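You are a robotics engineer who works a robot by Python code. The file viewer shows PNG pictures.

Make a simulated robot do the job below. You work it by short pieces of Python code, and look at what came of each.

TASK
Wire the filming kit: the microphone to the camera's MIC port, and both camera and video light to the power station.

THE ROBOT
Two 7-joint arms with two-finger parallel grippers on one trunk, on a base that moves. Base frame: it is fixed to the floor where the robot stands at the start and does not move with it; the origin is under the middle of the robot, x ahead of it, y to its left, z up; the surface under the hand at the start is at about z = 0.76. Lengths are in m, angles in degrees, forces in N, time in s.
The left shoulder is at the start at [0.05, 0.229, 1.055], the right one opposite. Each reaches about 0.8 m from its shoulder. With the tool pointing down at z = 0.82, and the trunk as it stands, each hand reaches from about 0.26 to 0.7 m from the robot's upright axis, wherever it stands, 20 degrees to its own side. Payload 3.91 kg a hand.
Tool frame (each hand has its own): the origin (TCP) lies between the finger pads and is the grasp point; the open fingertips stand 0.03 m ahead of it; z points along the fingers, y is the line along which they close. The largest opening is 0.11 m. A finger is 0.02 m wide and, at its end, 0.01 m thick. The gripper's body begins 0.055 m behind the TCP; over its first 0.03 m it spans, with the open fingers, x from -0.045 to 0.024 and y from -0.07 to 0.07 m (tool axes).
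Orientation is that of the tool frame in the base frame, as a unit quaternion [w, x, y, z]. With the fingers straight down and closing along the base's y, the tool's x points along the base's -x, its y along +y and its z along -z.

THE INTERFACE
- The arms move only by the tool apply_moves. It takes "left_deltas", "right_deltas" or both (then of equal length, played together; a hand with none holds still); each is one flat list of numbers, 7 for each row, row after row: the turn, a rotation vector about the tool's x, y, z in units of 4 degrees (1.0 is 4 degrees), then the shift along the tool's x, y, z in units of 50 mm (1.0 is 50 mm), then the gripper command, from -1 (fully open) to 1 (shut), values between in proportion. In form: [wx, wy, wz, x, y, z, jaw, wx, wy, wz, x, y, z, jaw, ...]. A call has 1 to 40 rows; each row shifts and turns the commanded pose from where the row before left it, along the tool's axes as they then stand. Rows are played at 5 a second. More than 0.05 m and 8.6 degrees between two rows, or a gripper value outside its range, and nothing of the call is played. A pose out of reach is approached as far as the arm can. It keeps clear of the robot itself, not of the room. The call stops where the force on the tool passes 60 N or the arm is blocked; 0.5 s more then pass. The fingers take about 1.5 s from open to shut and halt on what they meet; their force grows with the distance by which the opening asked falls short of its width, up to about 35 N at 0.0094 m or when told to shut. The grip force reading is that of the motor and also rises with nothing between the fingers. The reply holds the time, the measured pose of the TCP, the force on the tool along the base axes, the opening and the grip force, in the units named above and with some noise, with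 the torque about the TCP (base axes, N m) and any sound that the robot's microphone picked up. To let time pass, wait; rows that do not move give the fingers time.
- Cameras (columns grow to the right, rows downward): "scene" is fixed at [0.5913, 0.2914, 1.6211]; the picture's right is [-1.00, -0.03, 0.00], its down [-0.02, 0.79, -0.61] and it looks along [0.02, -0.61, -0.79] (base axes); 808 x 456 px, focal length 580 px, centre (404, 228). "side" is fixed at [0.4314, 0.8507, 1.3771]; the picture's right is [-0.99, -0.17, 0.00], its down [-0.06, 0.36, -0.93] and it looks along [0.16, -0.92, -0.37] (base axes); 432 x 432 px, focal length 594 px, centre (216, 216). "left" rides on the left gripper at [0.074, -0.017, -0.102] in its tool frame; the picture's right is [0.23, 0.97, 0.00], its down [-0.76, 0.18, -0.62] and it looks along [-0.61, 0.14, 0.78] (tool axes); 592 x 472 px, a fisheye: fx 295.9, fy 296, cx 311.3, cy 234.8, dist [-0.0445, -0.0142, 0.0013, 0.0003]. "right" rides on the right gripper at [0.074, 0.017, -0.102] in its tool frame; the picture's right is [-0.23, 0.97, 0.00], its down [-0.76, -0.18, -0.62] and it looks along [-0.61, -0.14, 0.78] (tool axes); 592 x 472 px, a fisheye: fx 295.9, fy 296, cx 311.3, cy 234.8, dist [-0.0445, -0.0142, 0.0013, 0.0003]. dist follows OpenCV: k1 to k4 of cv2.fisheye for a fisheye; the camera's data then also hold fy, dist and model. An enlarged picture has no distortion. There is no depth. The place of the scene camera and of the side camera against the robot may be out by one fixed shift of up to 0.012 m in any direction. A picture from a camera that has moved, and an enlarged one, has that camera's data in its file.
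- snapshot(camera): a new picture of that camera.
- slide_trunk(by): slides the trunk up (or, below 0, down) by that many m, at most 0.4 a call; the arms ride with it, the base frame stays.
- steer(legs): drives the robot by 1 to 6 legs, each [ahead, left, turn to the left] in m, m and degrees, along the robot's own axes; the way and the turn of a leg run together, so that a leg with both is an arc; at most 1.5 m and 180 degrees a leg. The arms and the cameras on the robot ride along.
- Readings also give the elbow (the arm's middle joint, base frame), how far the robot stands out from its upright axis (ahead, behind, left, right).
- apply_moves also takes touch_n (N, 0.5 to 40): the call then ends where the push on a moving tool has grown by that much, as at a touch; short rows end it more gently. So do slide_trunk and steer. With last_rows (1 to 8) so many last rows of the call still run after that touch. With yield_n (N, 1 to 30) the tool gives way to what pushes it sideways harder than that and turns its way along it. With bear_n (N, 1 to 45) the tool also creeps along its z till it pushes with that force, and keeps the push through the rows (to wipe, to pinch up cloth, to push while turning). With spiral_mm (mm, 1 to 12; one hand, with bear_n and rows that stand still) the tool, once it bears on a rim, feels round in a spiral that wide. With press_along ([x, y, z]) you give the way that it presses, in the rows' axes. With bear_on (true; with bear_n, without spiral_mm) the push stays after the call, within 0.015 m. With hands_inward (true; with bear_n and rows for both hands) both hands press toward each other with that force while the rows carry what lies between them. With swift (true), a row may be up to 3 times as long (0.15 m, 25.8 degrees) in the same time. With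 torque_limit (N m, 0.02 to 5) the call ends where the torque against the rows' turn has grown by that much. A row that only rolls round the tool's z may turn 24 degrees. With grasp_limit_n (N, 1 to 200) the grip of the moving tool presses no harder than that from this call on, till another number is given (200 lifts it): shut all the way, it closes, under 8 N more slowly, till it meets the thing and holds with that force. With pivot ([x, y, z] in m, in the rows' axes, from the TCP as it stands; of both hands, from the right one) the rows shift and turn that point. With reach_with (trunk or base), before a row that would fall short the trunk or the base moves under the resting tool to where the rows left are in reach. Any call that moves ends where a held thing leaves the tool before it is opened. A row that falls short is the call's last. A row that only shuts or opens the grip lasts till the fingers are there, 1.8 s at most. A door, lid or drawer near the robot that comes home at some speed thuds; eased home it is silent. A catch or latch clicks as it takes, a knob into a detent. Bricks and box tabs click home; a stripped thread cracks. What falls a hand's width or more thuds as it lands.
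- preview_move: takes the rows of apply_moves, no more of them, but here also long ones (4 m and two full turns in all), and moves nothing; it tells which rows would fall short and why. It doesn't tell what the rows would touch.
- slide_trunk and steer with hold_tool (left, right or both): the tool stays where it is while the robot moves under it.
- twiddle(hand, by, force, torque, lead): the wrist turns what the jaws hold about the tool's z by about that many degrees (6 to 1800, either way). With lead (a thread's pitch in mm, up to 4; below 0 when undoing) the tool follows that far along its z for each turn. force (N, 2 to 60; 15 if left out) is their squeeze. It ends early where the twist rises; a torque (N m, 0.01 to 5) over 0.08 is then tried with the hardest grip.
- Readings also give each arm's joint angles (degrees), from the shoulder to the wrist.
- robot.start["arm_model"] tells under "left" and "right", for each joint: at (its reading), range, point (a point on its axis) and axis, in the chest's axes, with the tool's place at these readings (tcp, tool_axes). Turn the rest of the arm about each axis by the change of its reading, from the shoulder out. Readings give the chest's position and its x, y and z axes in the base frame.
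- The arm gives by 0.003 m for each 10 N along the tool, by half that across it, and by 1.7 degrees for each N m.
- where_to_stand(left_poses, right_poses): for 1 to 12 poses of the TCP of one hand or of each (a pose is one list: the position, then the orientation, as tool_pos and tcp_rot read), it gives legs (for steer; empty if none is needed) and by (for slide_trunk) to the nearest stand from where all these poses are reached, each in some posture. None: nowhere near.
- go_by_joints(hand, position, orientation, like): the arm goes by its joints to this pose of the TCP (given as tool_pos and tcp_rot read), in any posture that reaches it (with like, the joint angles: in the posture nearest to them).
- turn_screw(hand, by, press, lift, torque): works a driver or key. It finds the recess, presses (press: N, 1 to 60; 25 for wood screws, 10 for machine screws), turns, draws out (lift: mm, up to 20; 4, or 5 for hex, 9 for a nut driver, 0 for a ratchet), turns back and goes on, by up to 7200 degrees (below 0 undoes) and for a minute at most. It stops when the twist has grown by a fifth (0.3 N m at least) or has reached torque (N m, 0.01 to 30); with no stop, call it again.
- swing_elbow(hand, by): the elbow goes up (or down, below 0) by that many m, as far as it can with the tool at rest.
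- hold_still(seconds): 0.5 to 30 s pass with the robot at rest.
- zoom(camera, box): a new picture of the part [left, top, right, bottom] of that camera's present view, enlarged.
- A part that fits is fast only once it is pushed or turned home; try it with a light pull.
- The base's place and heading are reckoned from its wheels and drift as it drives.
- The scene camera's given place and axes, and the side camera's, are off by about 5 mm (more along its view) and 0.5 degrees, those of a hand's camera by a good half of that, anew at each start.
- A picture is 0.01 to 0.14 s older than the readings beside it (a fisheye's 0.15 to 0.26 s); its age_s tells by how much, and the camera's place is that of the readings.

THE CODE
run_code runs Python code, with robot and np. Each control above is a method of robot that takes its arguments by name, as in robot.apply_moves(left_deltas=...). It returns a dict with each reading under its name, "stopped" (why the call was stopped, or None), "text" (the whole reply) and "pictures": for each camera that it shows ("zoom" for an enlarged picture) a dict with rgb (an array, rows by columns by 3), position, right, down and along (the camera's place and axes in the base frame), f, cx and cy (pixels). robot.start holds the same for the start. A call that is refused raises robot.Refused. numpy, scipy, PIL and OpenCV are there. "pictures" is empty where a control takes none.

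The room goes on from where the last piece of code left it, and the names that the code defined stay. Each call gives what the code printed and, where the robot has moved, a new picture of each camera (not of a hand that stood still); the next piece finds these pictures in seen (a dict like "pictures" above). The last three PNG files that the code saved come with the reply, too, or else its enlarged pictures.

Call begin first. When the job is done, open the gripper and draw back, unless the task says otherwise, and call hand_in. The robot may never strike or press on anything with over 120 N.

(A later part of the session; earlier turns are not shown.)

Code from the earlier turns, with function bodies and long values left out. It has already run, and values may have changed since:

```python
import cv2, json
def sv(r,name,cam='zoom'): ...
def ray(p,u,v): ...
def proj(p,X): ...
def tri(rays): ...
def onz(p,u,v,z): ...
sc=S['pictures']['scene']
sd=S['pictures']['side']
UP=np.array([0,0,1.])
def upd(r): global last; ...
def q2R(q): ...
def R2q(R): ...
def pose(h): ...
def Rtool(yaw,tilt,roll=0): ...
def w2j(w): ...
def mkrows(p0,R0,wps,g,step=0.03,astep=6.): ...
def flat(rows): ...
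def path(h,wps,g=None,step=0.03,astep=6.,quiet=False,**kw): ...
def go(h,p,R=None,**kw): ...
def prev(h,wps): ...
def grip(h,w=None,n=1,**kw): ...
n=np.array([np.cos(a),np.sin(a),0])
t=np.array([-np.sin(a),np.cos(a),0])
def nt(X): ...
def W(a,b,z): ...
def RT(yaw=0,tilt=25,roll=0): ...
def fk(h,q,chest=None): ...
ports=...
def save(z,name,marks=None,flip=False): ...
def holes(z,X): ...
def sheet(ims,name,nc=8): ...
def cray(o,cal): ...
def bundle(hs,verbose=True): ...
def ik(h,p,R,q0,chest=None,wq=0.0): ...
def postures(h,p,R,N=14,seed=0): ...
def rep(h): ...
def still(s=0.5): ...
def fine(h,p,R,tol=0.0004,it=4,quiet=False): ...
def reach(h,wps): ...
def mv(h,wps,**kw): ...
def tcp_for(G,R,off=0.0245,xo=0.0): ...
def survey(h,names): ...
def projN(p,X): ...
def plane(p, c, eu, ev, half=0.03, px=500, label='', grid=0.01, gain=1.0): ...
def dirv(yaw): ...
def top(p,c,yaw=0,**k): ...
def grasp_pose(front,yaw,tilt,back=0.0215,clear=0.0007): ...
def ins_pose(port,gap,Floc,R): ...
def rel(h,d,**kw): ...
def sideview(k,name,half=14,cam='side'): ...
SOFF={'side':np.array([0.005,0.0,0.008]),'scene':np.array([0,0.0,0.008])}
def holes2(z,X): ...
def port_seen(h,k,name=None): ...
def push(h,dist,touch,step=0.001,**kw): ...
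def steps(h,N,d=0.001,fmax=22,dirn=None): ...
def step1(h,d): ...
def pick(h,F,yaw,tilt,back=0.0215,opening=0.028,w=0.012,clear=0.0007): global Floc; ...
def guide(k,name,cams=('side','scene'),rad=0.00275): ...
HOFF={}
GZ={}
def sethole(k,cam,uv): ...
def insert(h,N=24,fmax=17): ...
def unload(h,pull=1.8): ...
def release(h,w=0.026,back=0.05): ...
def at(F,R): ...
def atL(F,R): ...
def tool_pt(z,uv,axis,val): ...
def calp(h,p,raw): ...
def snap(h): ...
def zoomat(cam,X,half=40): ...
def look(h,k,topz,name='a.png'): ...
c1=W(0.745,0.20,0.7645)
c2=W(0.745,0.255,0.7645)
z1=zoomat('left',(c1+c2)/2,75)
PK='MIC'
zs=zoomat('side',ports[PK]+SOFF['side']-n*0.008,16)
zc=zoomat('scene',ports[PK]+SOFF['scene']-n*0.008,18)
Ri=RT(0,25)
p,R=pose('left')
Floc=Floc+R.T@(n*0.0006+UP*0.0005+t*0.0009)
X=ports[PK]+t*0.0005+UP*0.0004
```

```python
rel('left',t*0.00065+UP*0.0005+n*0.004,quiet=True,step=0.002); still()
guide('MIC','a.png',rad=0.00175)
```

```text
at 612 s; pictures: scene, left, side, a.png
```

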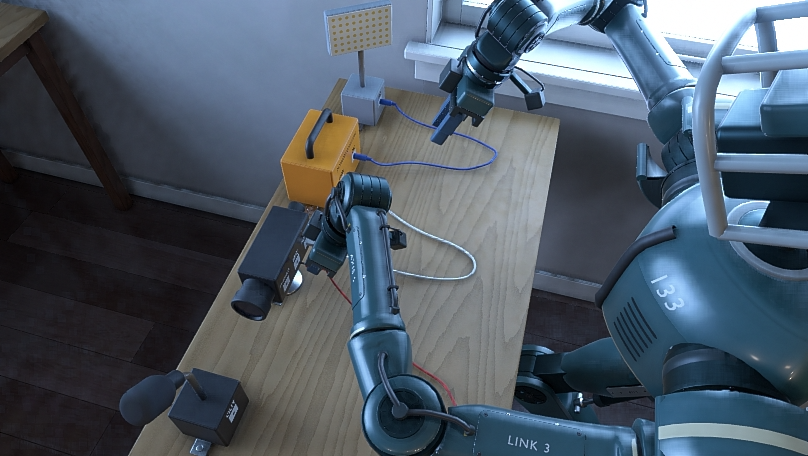

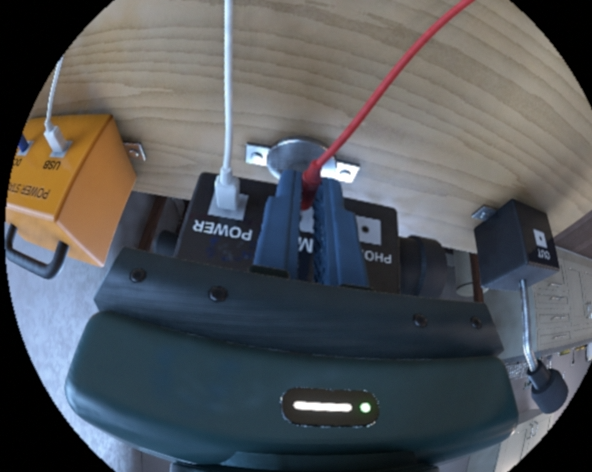

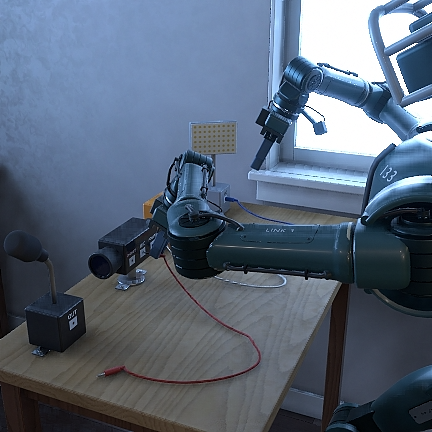

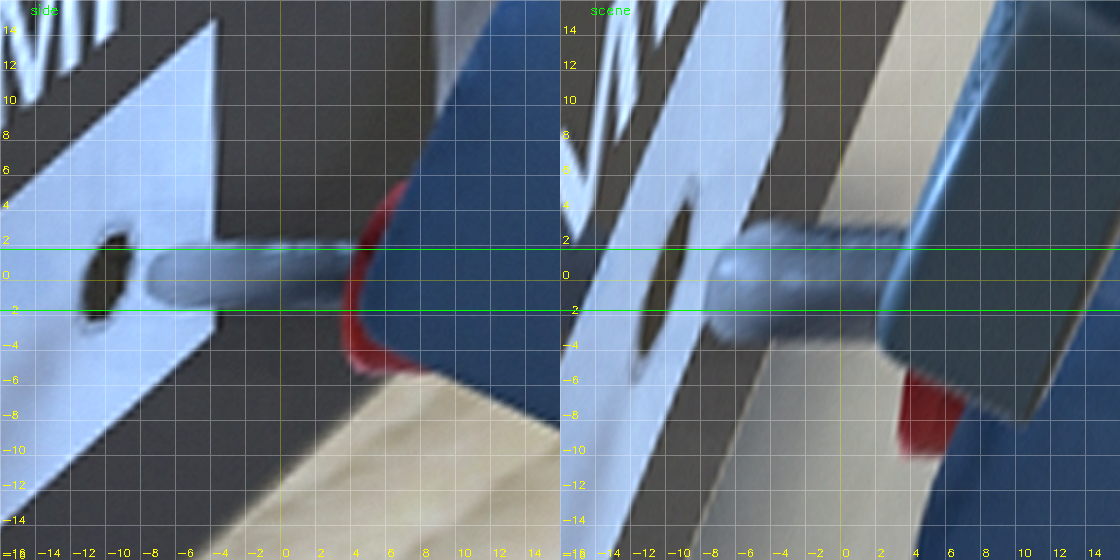

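```python
rel('left',-UP*0.0002,quiet=True)
print(insert('left',N=30,fmax=18))
zs=sideview(PK,'b.png'); zs=sideview(PK,'c.png',cam='scene',half=18)
```

```text
gap [13.  -1.1  0.8] F [-0.2 -0.1 -1.2] []
gap [11.4 -0.2 -0.3] F [ 0.1  1.1 -1.1] []
gap [10.9 -1.1 -0.5] F [ 0.4 -0.7  0.1] []
gap [ 9.6 -1.1 -0.7] F [ 0.   0.4 -0.2] []
gap [9.1 0.5 0.4] F [0.7 1.  0.3] []
gap [ 9.2 -0.3  0.5] F [-2.2  2.   0.1] []
gap [7.1 0.8 1.2] F [-2.2  1.8  0.1] []
gap [6.9 0.9 1.3] F [-3.3  2.3  0.6] []
gap [ 6.7  0.5 -1.2] F [-5.   1.9 -0.2] []
gap [ 4.1 -0.1  0.5] F [-2.8  1.3  0.3] []
gap [ 3.8 -0.2  0.3] F [-3.1  1.  -1.7] []
gap [ 3.8 -0.1  0.9] F [-3.7  2.8 -0.3] []
gap [ 3.5 -0.1  0.8] F [-5.5  2.6  0.4] []
gap [ 2.4 -0.   1.3] F [-6.5  2.  -1.5] []
gap [ 3.9 -0.5 -1.4] F [-9.4  3.4 -0.9] []
gap [ 3.9 -0.5 -1.4] F [-8.2  3.2 -1.9] []
gap [0.9 0.  1.9] F [-12.1   4.2   0.3] []
gap [-1.  -0.4 -0.7] F [-9.4  2.9  0.3] []
gap [-2.4 -0.5  0.1] F [-9.2  2.5 -0.6] ['heard: snap']
gap [-3.3 -0.4  1. ] F [-9.7  4.4 -0.8] []
gap [-3.2 -0.4  1.1] F [-14.2   4.6  -0.4] []
gap [-3.3 -0.3  1.1] F [-12.9   3.7  -2.1] []
gap [-3.3 -0.3  1. ] F [-15.4   4.1  -1.6] []
gap [-3.4 -0.2  1. ] F [-18.1   4.6  -0.8] []
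True
at 634 s; pictures: scene, left, side, b.png, c.png
```

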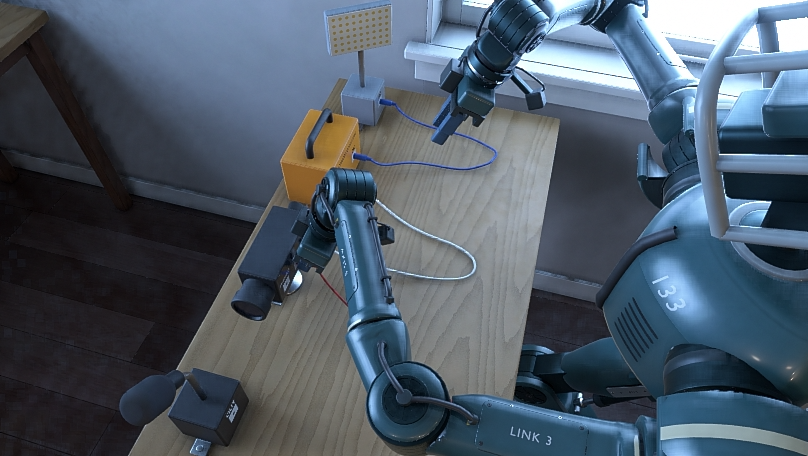

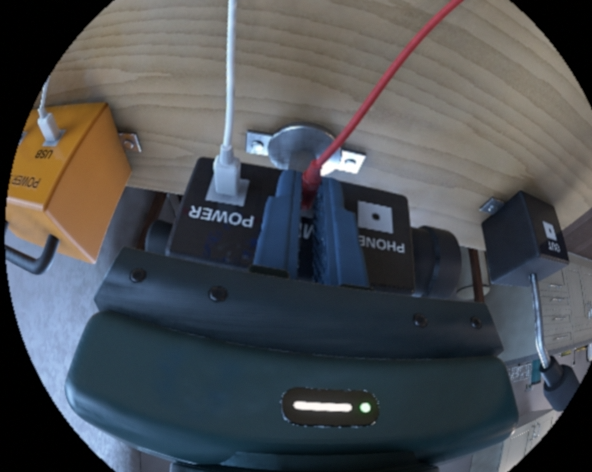

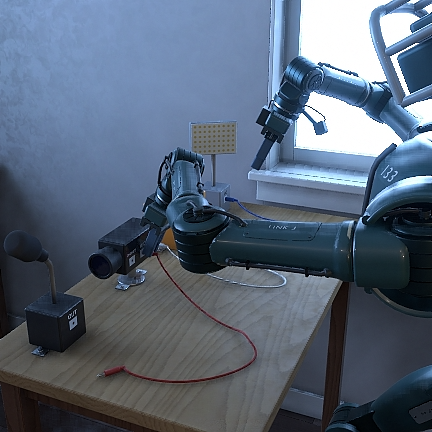

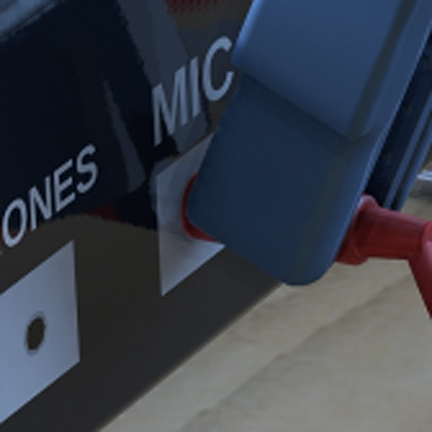

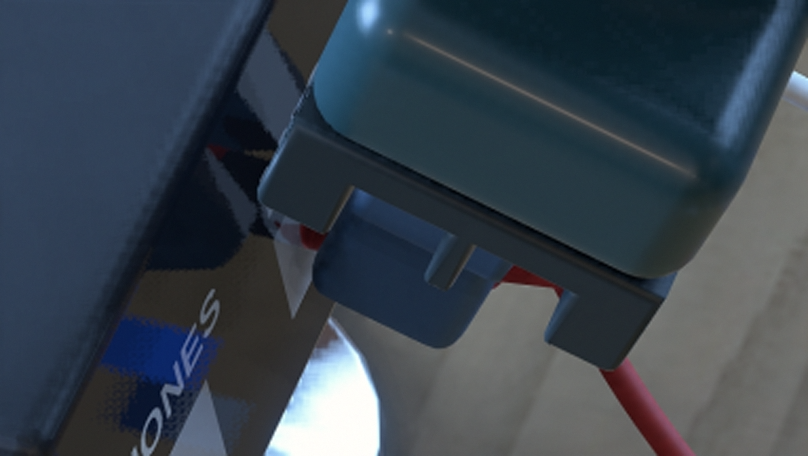

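```python
unload('left'); release('left',w=0.022)
zs=sideview(PK,'b.png')
r=mv('left',[(W(0.70,0.05,0.95),RT(15,15)),(W(0.69,0.24,0.92),RT(40,8)),(W(0.715,0.26,0.855),RT(50,8))]); grip('left',0.07,n=2); still()
c2=W(0.714,0.256,0.765)
z1=zoomat('left',c2-dirv(55)*0.008,60); sheet([top(z1,c2,55,px=600,half=0.035,grid=0.005)],'a.png',1)
zs=zoomat('side',ports['micOUT']+SOFF['side']-n*0.008,20); GZ['side']=zs; save(zs,'c.png')
```

```text
gap [-3.3 -0.4  1. ] F [-12.1   3.3  -0.2] []
gap [-3.4 -0.3  1. ] F [-8.4  1.5  0.1] []
gap [-3.4 -0.5  1. ] F [-2.3  1.5 -1.9] []
gap [-3.4 -0.4  1. ] F [-1.6 -0.3 -1.9] []
gap [-3.4 -0.5  1.1] F [ 0.5 -1.8 -2.5] []
gap [-2.4 -0.  -0.6] F [ 2.5 -2.2 -3. ] []
gap [-2.5  0.  -0.6] F [-1.3 -0.5 -1.7] []
left t 641.2 nt [ 0.7879 -0.056   0.8628] F [ 0.5  0.6 -0.1] T [0.02, 0.01, 0.01] w 0.0225 gf 0.0 q [82.4, 3.5, -80.8, 68.4, 57.3, -84.0, 63.6] elb [0.556 0.2   1.011] stop None
left t 643.1 nt [ 0.7676 -0.0566  0.9083] F [ 0.3 -1.2  0.5] T [-0.01, 0.01, 0.0] w 0.0225 gf 0.0 q [87.1, 5.1, -79.3, 74.1, 61.2, -89.5, 66.3] elb [0.56  0.212 1.032] stop None
   err mm [ 0.6712 -0.6234  0.1838] deg 0.11
left t 646.5 nt [0.715  0.2594 0.8537] F [ 0.5 -0.2  0.1] T [0.02, -0.04, 0.01] w 0.0225 gf 0.1 q [82.4, 49.5, -79.9, 92.1, 77.6, -94.4, 90.7] elb [0.46  0.423 1.02 ] stop None
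   err mm [-0.1797 -0.5435 -1.3   ] deg 0.49
left t 647.6 nt [0.715  0.2594 0.8536] F [-0.5  0.1 -0.2] T [0.02, -0.01, 0.01] w 0.0698 gf 0.0 q [82.4, 49.5, -79.9, 92.1, 77.5, -94.4, 90.7] elb [0.46  0.423 1.02 ] stop None
at 648 s; pictures: scene, left, side, b.png, a.png, c.png
```

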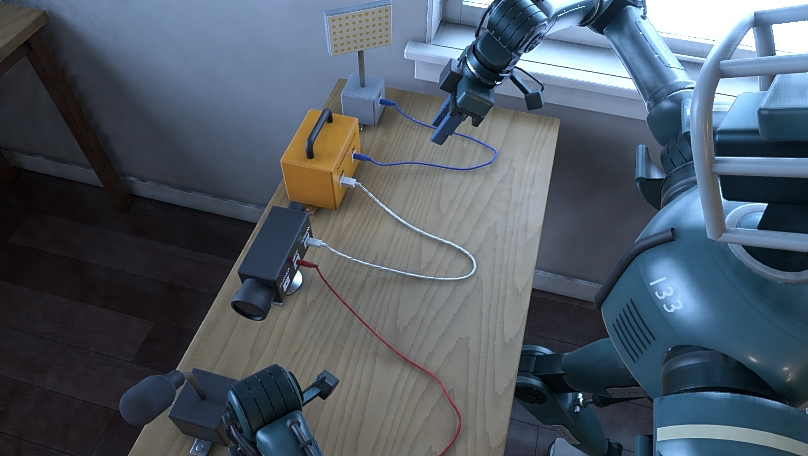

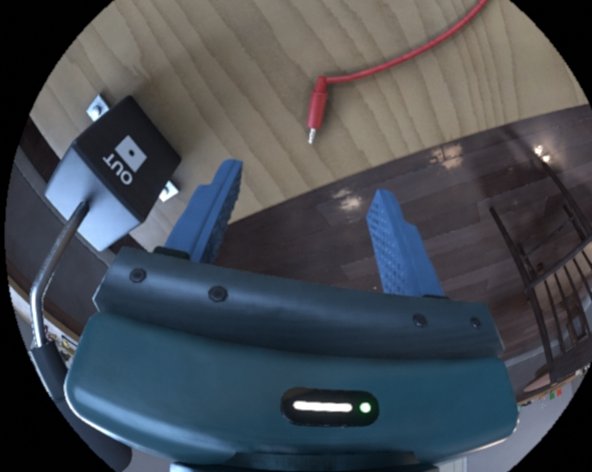

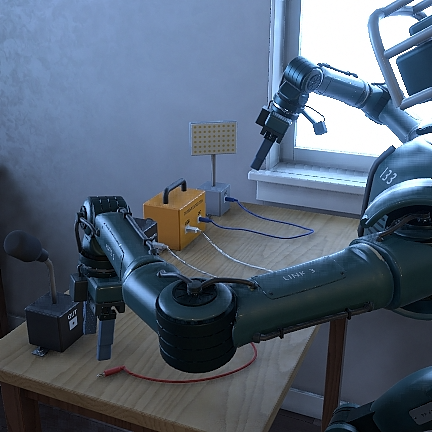

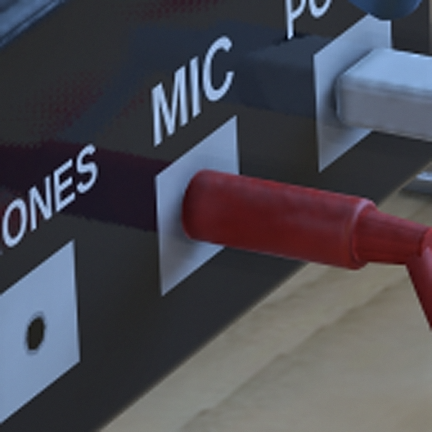

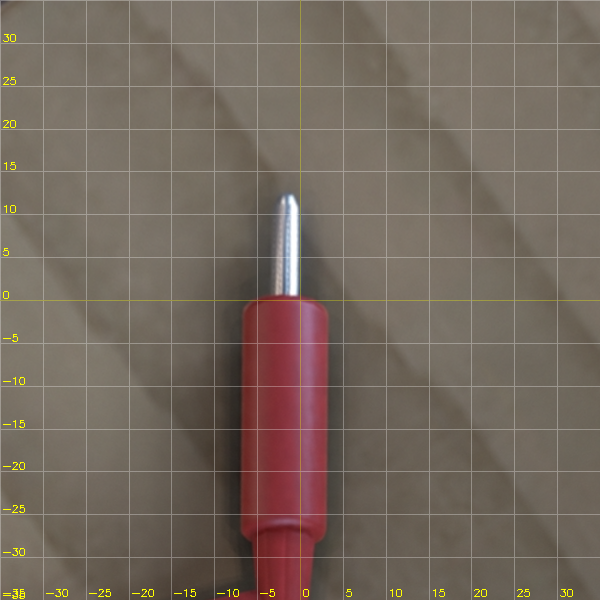

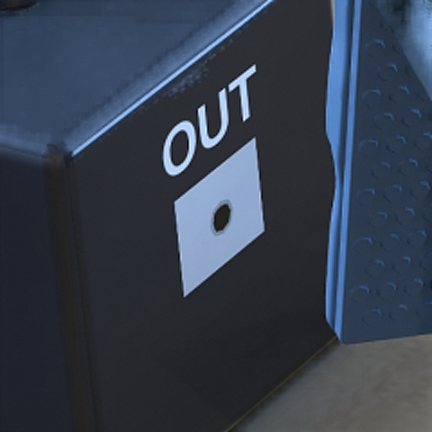

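```python
X,e=tri([ray(sc,138,406),ray(sd,18,243)]); print('mic head',nt(X),e)
X,e=tri([ray(sc,175,380),ray(sd,42,255)]); print('mic neck',nt(X),e)
PK='micOUT'; sethole(PK,'side',(222,217))
F4=c2+dirv(55)*(-0.001)+dirv(-35)*(-0.0017)
pick('left',F4,54.5,25,back=0.0245,opening=0.023,w=0.010,clear=0.0005)
Floc[1]=0.0009; Floc+=RT(0,25).T@(-n*0.002)
Ri=RT(0,25)
r=mv('left',[at(W(0.72,0.23,0.805),RT(25,25)),at(W(0.735,0.19,0.805),Ri)],step=0.012,astep=3); still()
```

```text
mic head [0.8474 0.2714 0.9943] [0.0037 0.0037]
mic neck [0.8458 0.221  0.9515] [0.0029 0.0029]
[-1.4476 -0.      8.7299]
left t 653.3 nt [0.6946 0.2327 0.7946] F [0.1 0.2 0.5] T [-0.01, 0.0, 0.0] w 0.0232 gf 0.0 q [77.2, 45.7, -87.5, 103.3, 56.7, -95.1, 111.7] elb [0.469 0.411 0.994] stop None
left t 654.8 nt [0.6936 0.2334 0.7933] F [-0.2 -0.5 -0.8] T [-0.01, 0.0, 0.0] w 0.0232 gf 0.0 q [76.8, 45.7, -87.7, 103.5, 55.9, -94.8, 112.2] elb [0.474 0.409 0.993] stop None
left t 657.0 nt [0.6935 0.2335 0.7933] F [0.5 0.3 0. ] T [0.05, 0.0, 0.01] w 0.0084 gf 35.2 q [76.8, 45.7, -87.7, 103.5, 55.9, -94.8, 112.2] elb [0.474 0.409 0.993] stop None
Floc [-14.1636  -1.1942  37.5231]
left t 662.9 nt [0.7074 0.1887 0.8334] F [ 0.5 -0.4 -0.3] T [-0.02, 0.0, 0.03] w 0.0084 gf 34.5 q [82.9, 51.8, -87.9, 110.2, 62.9, -75.6, 61.1] elb [0.45  0.433 1.016] stop None
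   err mm [-0.9664 -0.1869  0.3784] deg 0.12
at 663 s; pictures: scene, left, side, a.png
```

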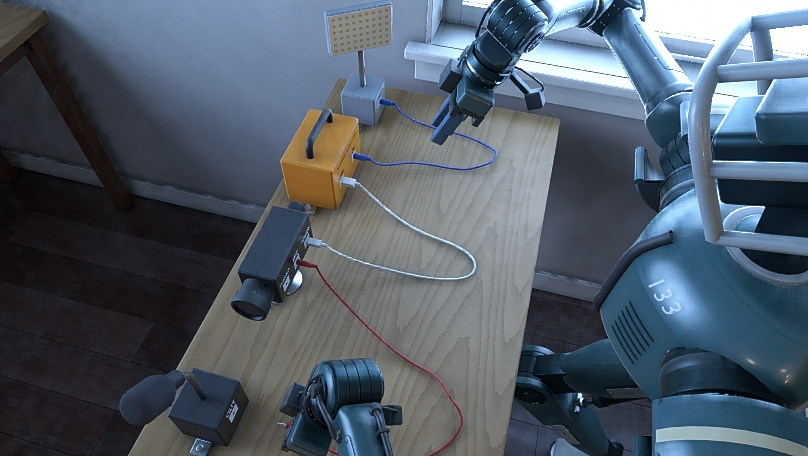

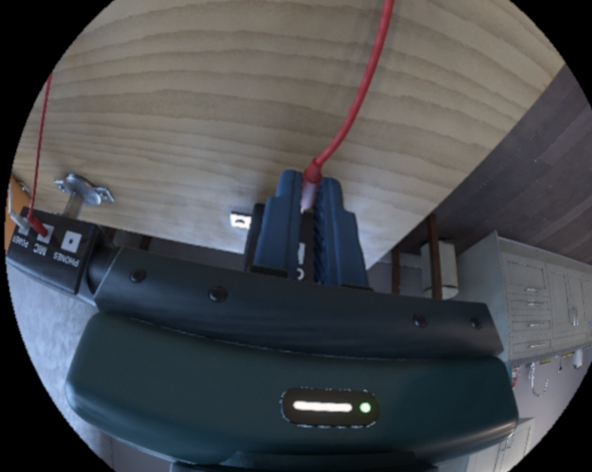

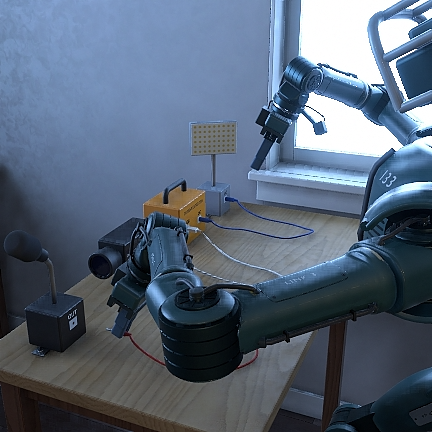

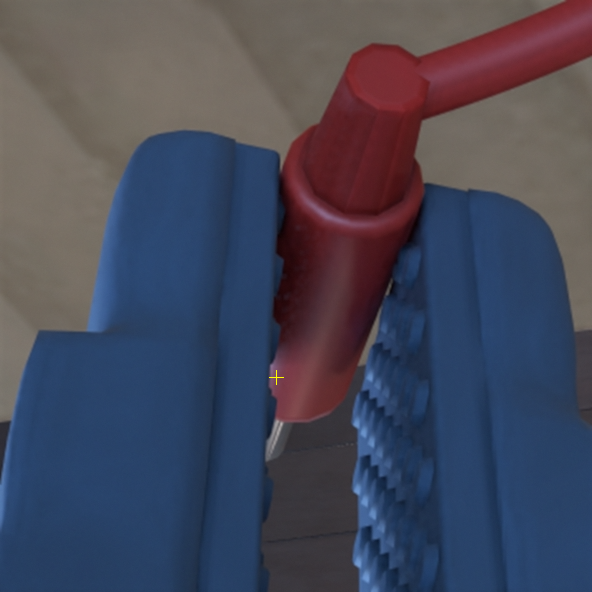

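```python
r=mv('left',[at(ports[PK]-n*0.038-t*0.007,Ri)],step=0.008); still()
z=look('left',PK,0.0,'b.png')
zc=zoomat('scene',ports[PK]+SOFF['scene']-n*0.008,22); GZ['scene']=zc; save(zc,'c.png')
```

```text
left t 664.8 nt [0.7497 0.1853 0.8301] F [0.8 0.9 0.6] T [-0.02, 0.02, 0.0] w 0.0084 gf 34.8 q [81.6, 46.2, -87.3, 99.3, 63.1, -73.0, 56.3] elb [0.471 0.412 1.022] stop None
   err mm [-0.1463 -0.6082 -0.8529] deg 0.23
port minus front mm [38.5757  7.2392  0.7469] rot err [-0.082   0.0101 -0.1653]
at 666 s; pictures: scene, left, side, b.png, c.png
```

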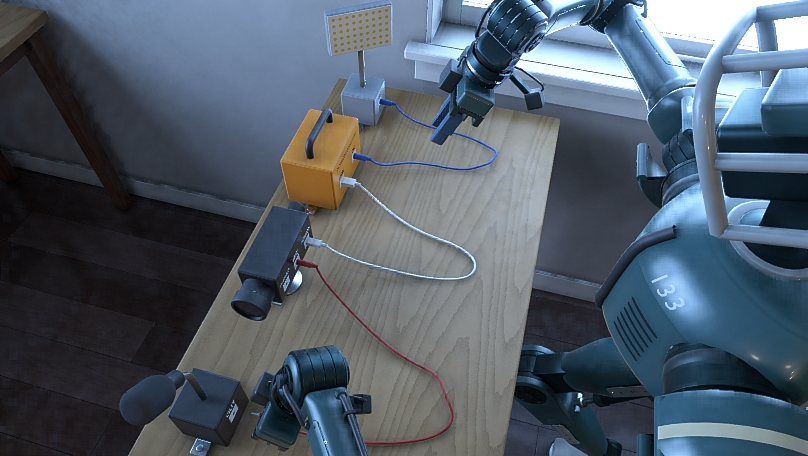

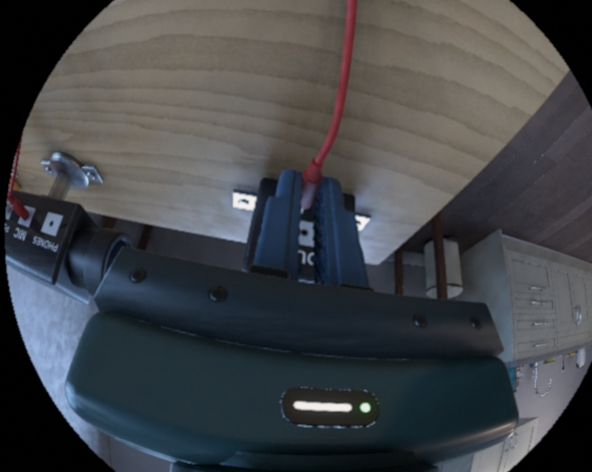

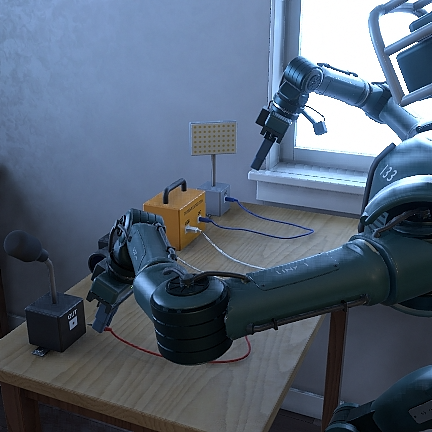

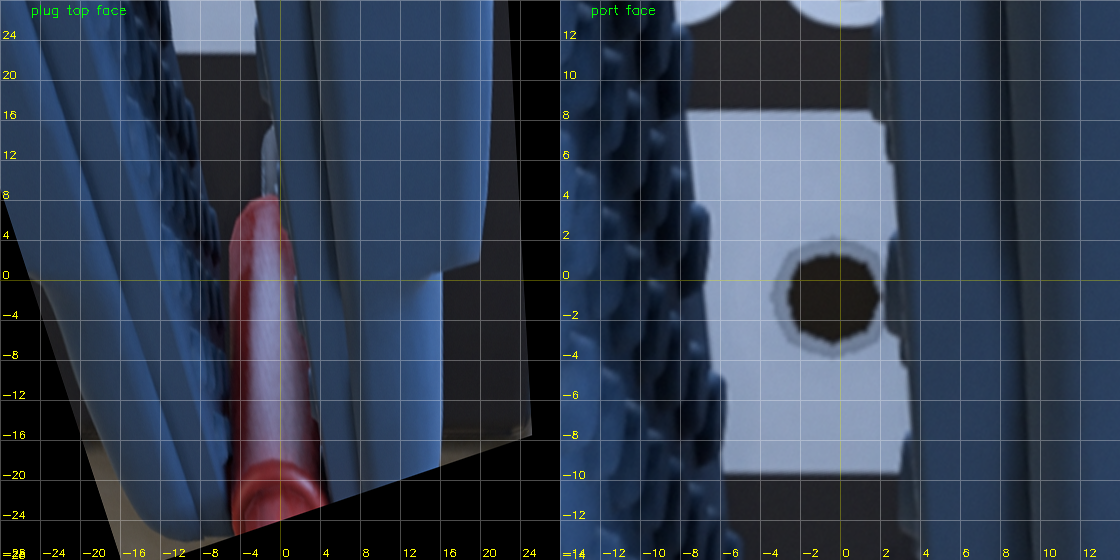

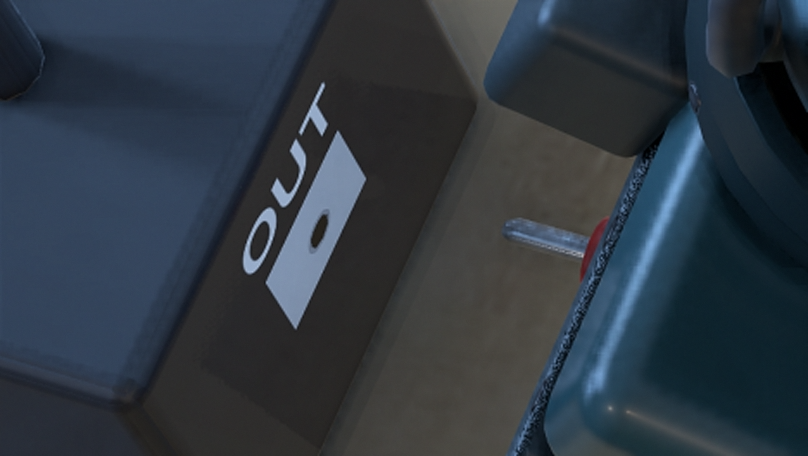

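```python
sethole(PK,'scene',(318.5,231))
p,R=pose('left'); X=ports[PK]+t*0.0003-UP*0.0009
rel('left',X-n*0.0185-(p+R@Floc)-UP*0.0005,step=0.004); still()
guide(PK,'a.png',rad=0.00175)
```

```text
[ 13.6055  -0.     -24.0961]
left t 667.5 nt [0.7704 0.1931 0.8296] F [-0.3  0.1 -0.3] T [0.04, -0.01, -0.01] w 0.0084 gf 34.5 q [81.5, 44.6, -86.7, 94.0, 64.1, -71.8, 52.6] elb [0.477 0.405 1.016] stop None
   err mm [ 1.1054 -0.2329  0.0531] deg 0.0
at 668 s; pictures: scene, left, side, a.png
```

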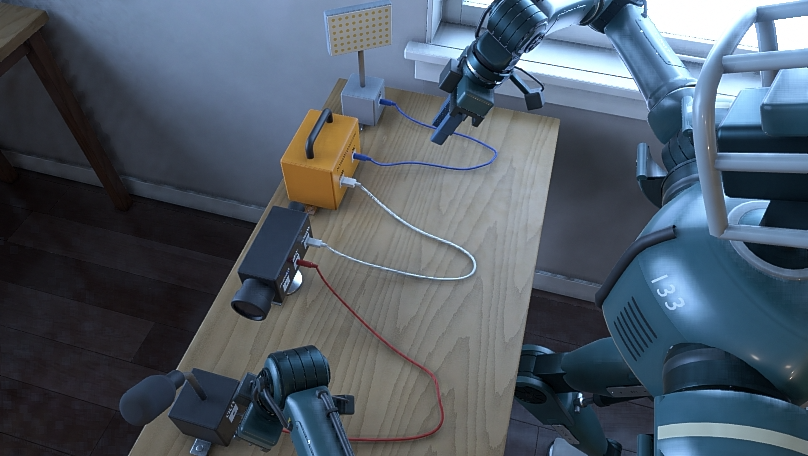

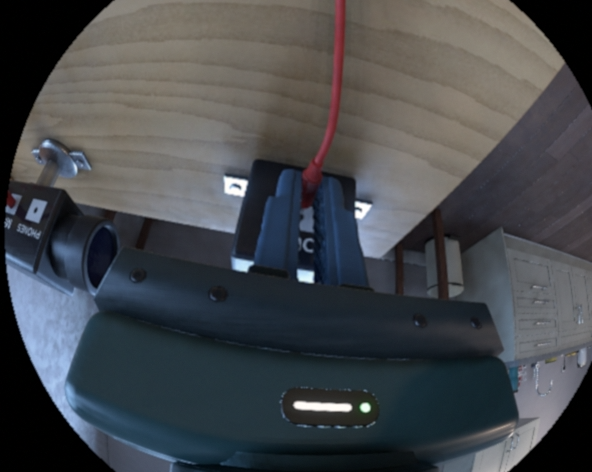

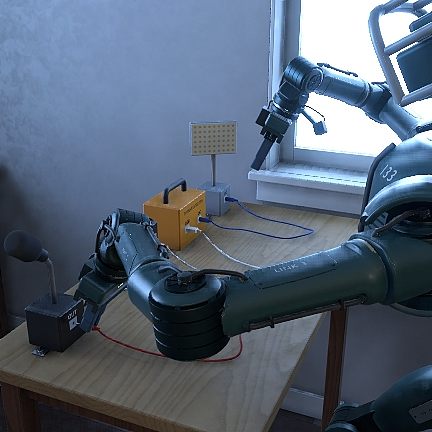

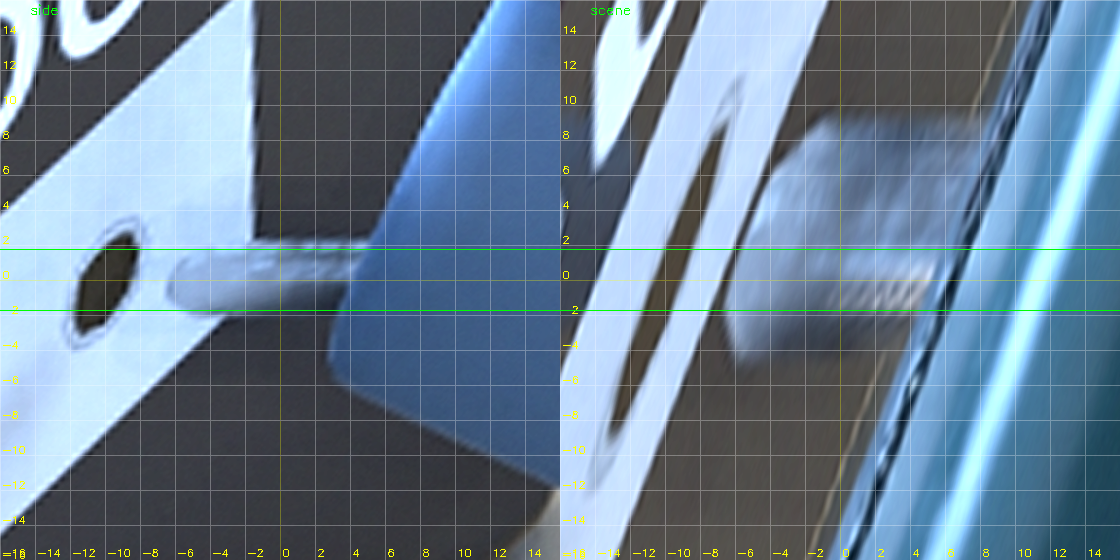

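```python
rel('left',t*0.0007+UP*0.0001+n*0.001,quiet=True); still()
guide(PK,'a.png',rad=0.00175)
print(insert('left',N=30,fmax=18))
zs=sideview(PK,'b.png',half=18)
```

```text
gap [15.8 -0.3  0.3] F [-0.3 -0.4 -0.1] []
gap [14.  -1.2 -0.6] F [-0.2  0.3  0.1] []
gap [14.1 -1.8  0.8] F [-0.   1.  -0.4] []
gap [12.4 -0.8  0.1] F [-1.  -0.6 -1.4] []
gap [10.5  0.   0.8] F [ 1.5 -2.   0.2] []
gap [10.2  0.1  0.8] F [-1.4 -1.9 -0.5] []
gap [10.5 -0.1  1. ] F [-2.1 -1.3 -0.3] []
gap [ 8.4 -1.   0.1] F [-4.5 -1.1  0. ] []
gap [9.8 0.6 2.2] F [-5.3 -0.4  0. ] []
gap [8.2 0.  1. ] F [-2.5  0.3 -0.9] []
gap [ 6.6 -0.8  0.9] F [-3.  -0.2 -0.6] []
gap [ 5.6 -0.9  0.1] F [-4.3 -0.4  0.5] []
gap [ 5.3 -1.1  0.2] F [-6.1  0.   0.8] []
gap [5.1 0.4 1.2] F [-7.1 -0.2 -0.4] []
gap [ 5.3 -1.8  0.1] F [-9.1 -0.1  0. ] []
gap [ 5.  -1.8  0.1] F [-8.7 -0.2  1.2] []
gap [ 5.  -1.6  0.5] F [-10.5   0.4   1.4] []
gap [ 4.7 -1.7  0.4] F [-11.8  -0.9   1.1] []
gap [ 0.9 -1.3  1.2] F [-9.7  0.7 -0.3] ['heard: snap']
gap [-1.2 -0.9  1.3] F [-10.   -0.6   0.9] []
gap [-1.2 -1.   1.3] F [-11.1   2.2   1.2] []
gap [-1.3 -0.9  1.3] F [-12.9   1.    1.1] []
gap [-1.2 -0.9  1.4] F [-16.3  -0.3   2. ] []
gap [-1.2 -0.9  1.5] F [-17.8   0.7   2.5] []
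gap [-1.3 -0.9  1.6] F [-20.9  -1.1   2.3] []
True
at 691 s; pictures: scene, left, side, a.png, b.png
```

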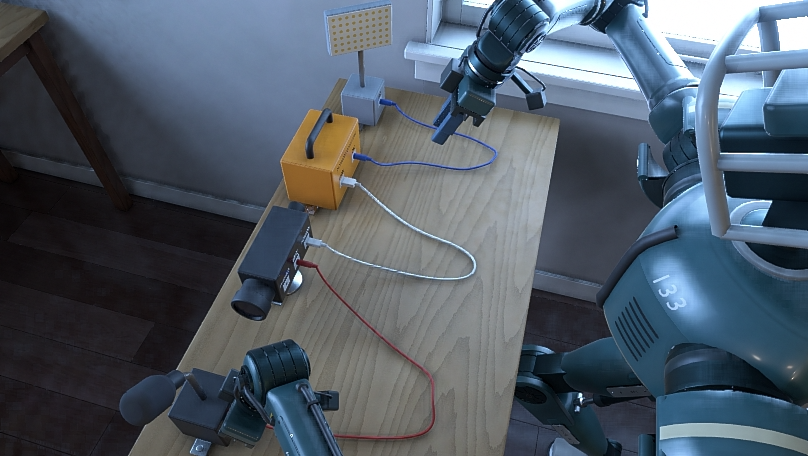

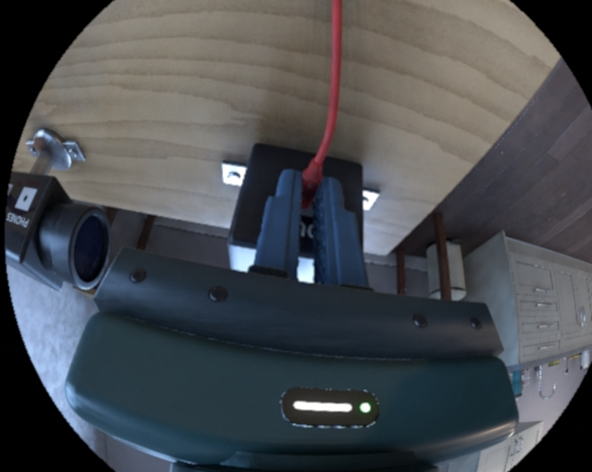

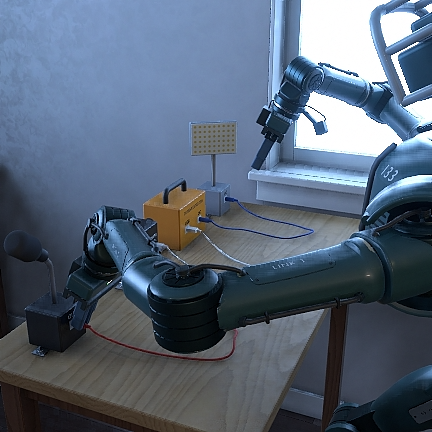

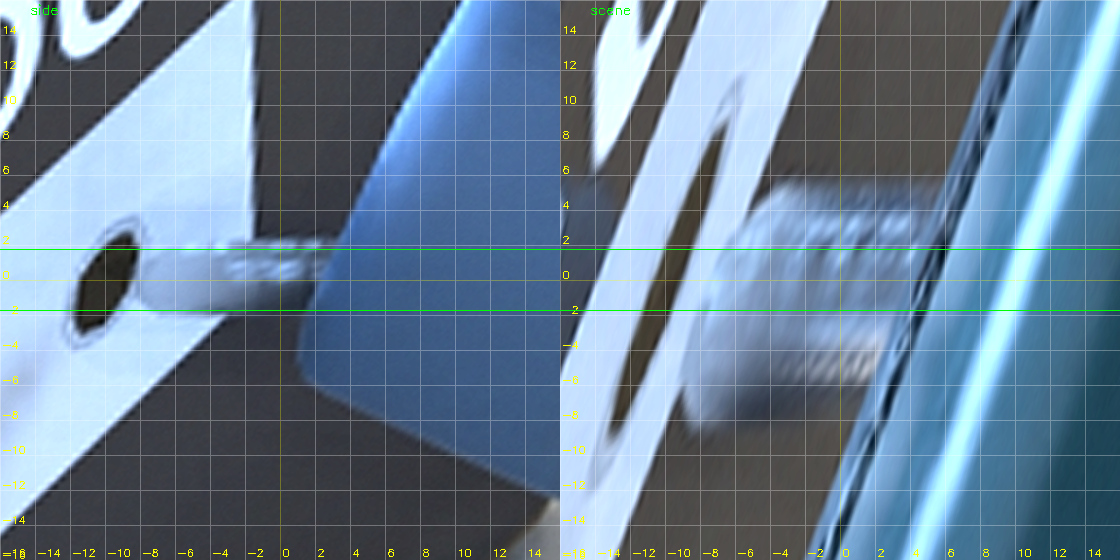

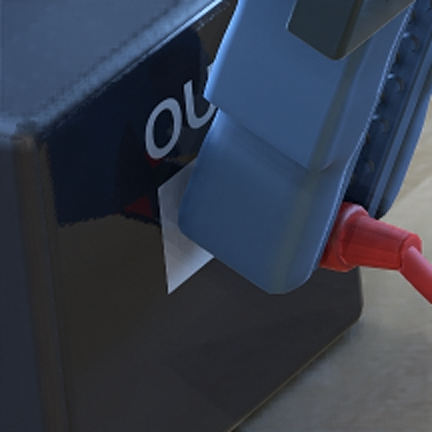

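```python
unload('left'); release('left',w=0.026)
r=mv('left',[(W(0.62,0.24,0.98),RT(10,15)),(W(0.48,0.36,1.0),RT(25,0)),(W(0.38,0.45,0.92),RT(25,0))])
grip('left',0.11,n=2); grip('right',0.11,n=2)
still(4); rep('left'); rep('right')
ims=[]
for k in ['micOUT','MIC','POWER','USB','DC','lightDC']:
    zs=zoomat('side',ports[k]+SOFF['side']-n*0.014,17); im=np.clip(zs['rgb']*1.3,0,255).astype(np.uint8); cv2.putText(im,k,(5,420),0,0.7,(0,255,0),2); ims.append(im)
sheet(ims,'a.png',3)
zc=zoomat('scene',W(0.70,-0.16,0.8),215); save(zc,'b.png')
```

```text
gap [-1.3 -0.9  1.6] F [-16.4   1.6   3.6] []
gap [-1.4 -0.9  1.7] F [-10.   -0.8   0.9] []
gap [-0.3 -0.3  1.3] F [-4.5 -0.9  0.3] []
gap [-0.3 -0.3  1.3] F [-5.4 -0.6 -0.6] []
gap [-0.3 -0.3  1.4] F [-2.6 -0.4  0.1] []
gap [-0.3 -0.3  1.3] F [-4.1 -1.3  0.6] []
gap [-0.4 -0.4  1.4] F [ 0.2 -0.1 -0.6] []
gap [-0.4 -0.3  1.3] F [ 2.8  0.2 -0.8] []
gap [-0.3 -0.4  1.3] F [0.6 0.  0.2] []
left t 700.7 nt [0.7881 0.1934 0.8297] F [-0.5  0.8  0.1] T [-0.02, -0.01, 0.0] w 0.0256 gf 0.0 q [81.2, 42.4, -85.8, 89.0, 65.0, -71.1, 49.3] elb [0.485 0.396 1.013] stop None
left t 702.5 nt [0.7666 0.1935 0.8756] F [ 0.5 -0.4  1.1] T [0.02, -0.03, 0.0] w 0.0256 gf 0.0 q [87.8, 45.6, -86.2, 95.5, 69.6, -76.2, 51.2] elb [0.478 0.411 1.036] stop None
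   err mm [-0.4645  0.2319  0.5491] deg 0.0
left t 707.0 nt [0.3824 0.4508 0.92  ] F [-0.  -0.3  0.2] T [0.03, 0.01, -0.02] w 0.0256 gf 0.0 q [86.3, 124.8, -75.3, 130.3, 99.6, -97.3, 30.7] elb [0.088 0.465 1.065] stop None
   err mm [2.5289 0.2323 0.    ] deg 0.62
left t 708.5 nt [0.3821 0.4508 0.9202] F [-0.5  0.2 -0.3] T [0.02, 0.02, -0.01] w 0.1098 gf 0.0 q [86.2, 124.8, -75.2, 130.4, 99.6, -97.3, 31.1] elb [0.084 0.466 1.068] stop None
right t 710.1 nt [ 0.622  -0.2499  1.0199] F [0.1 0.2 0. ] T [-0.02, -0.01, 0.0] w 0.1099 gf 0.1 q [106.2, 61.2, -79.0, 123.8, 90.2, -91.7, 53.3] elb [ 0.413 -0.517  1.103] stop None
left t 714.1 nt [0.3821 0.4508 0.9202] F [ 0.7 -0.   0.6] T [0.01, -0.01, 0.0] w 0.1098 gf 0.0 q [86.2, 124.8, -75.2, 130.4, 99.6, -97.3, 31.1] elb [0.084 0.466 1.068] stop None
right t 714.1 nt [ 0.622  -0.2499  1.0199] F [ 0.6 -0.1 -0.2] T [0.02, 0.01, -0.01] w 0.1099 gf 0.0 q [106.2, 61.2, -79.0, 123.8, 90.2, -91.7, 53.3] elb [ 0.413 -0.517  1.103] stop None
at 714 s; pictures: scene, right, left, side, a.png, b.png
```

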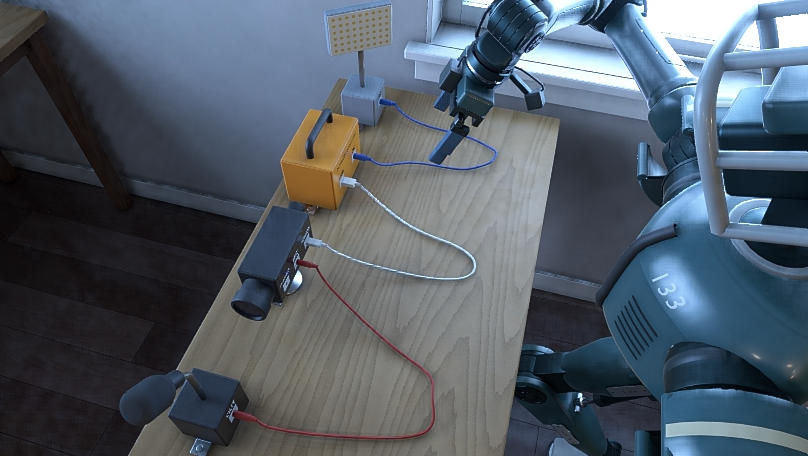

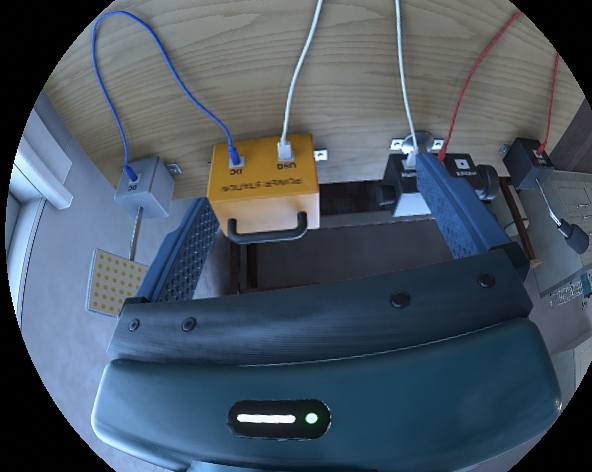

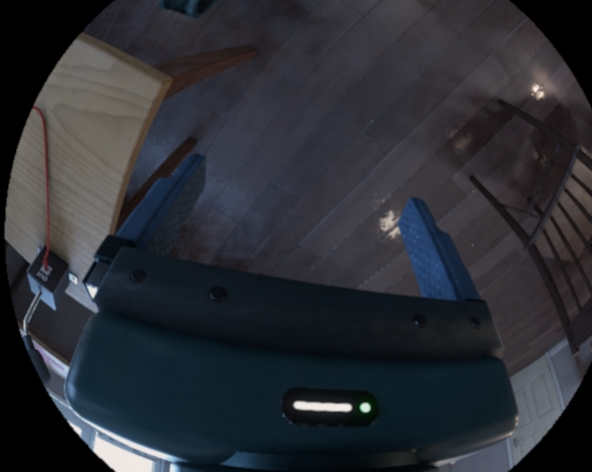

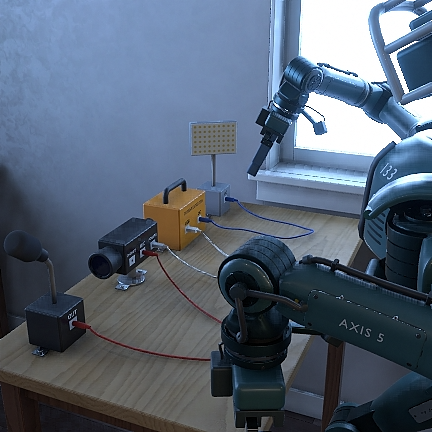

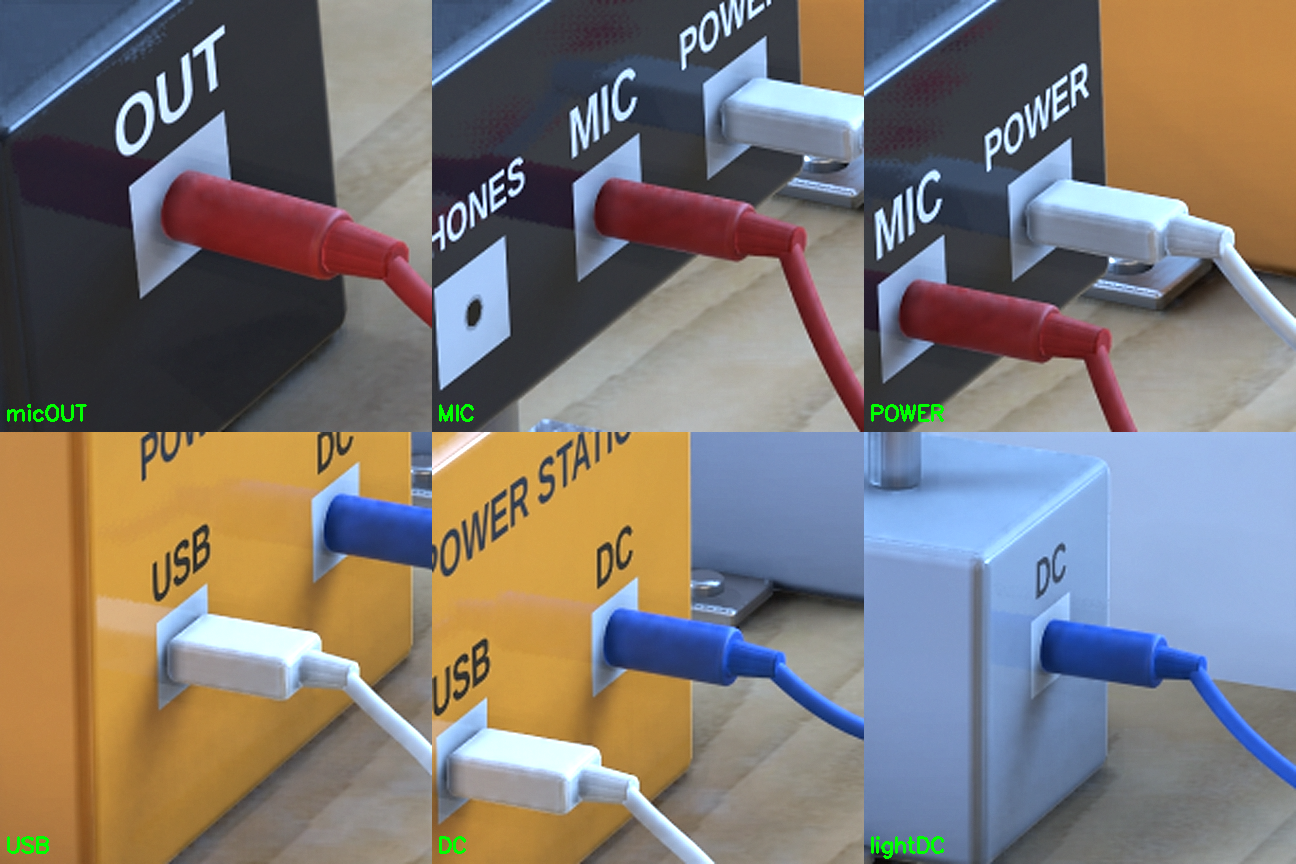

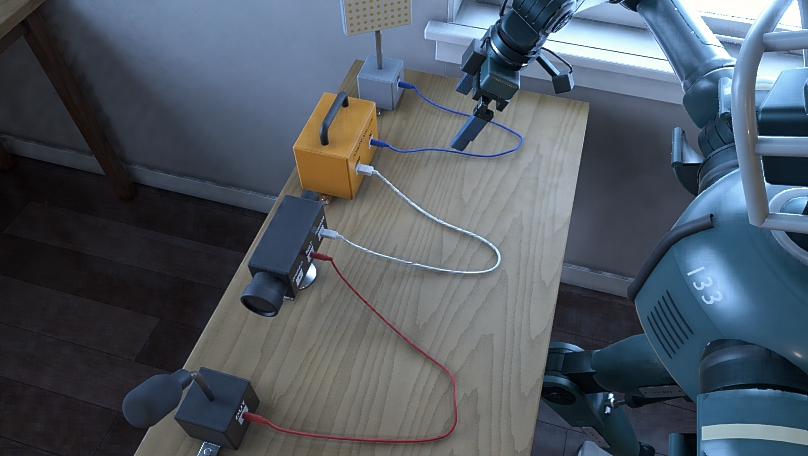

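Request:
hand_in()

```text
Handed in.
```

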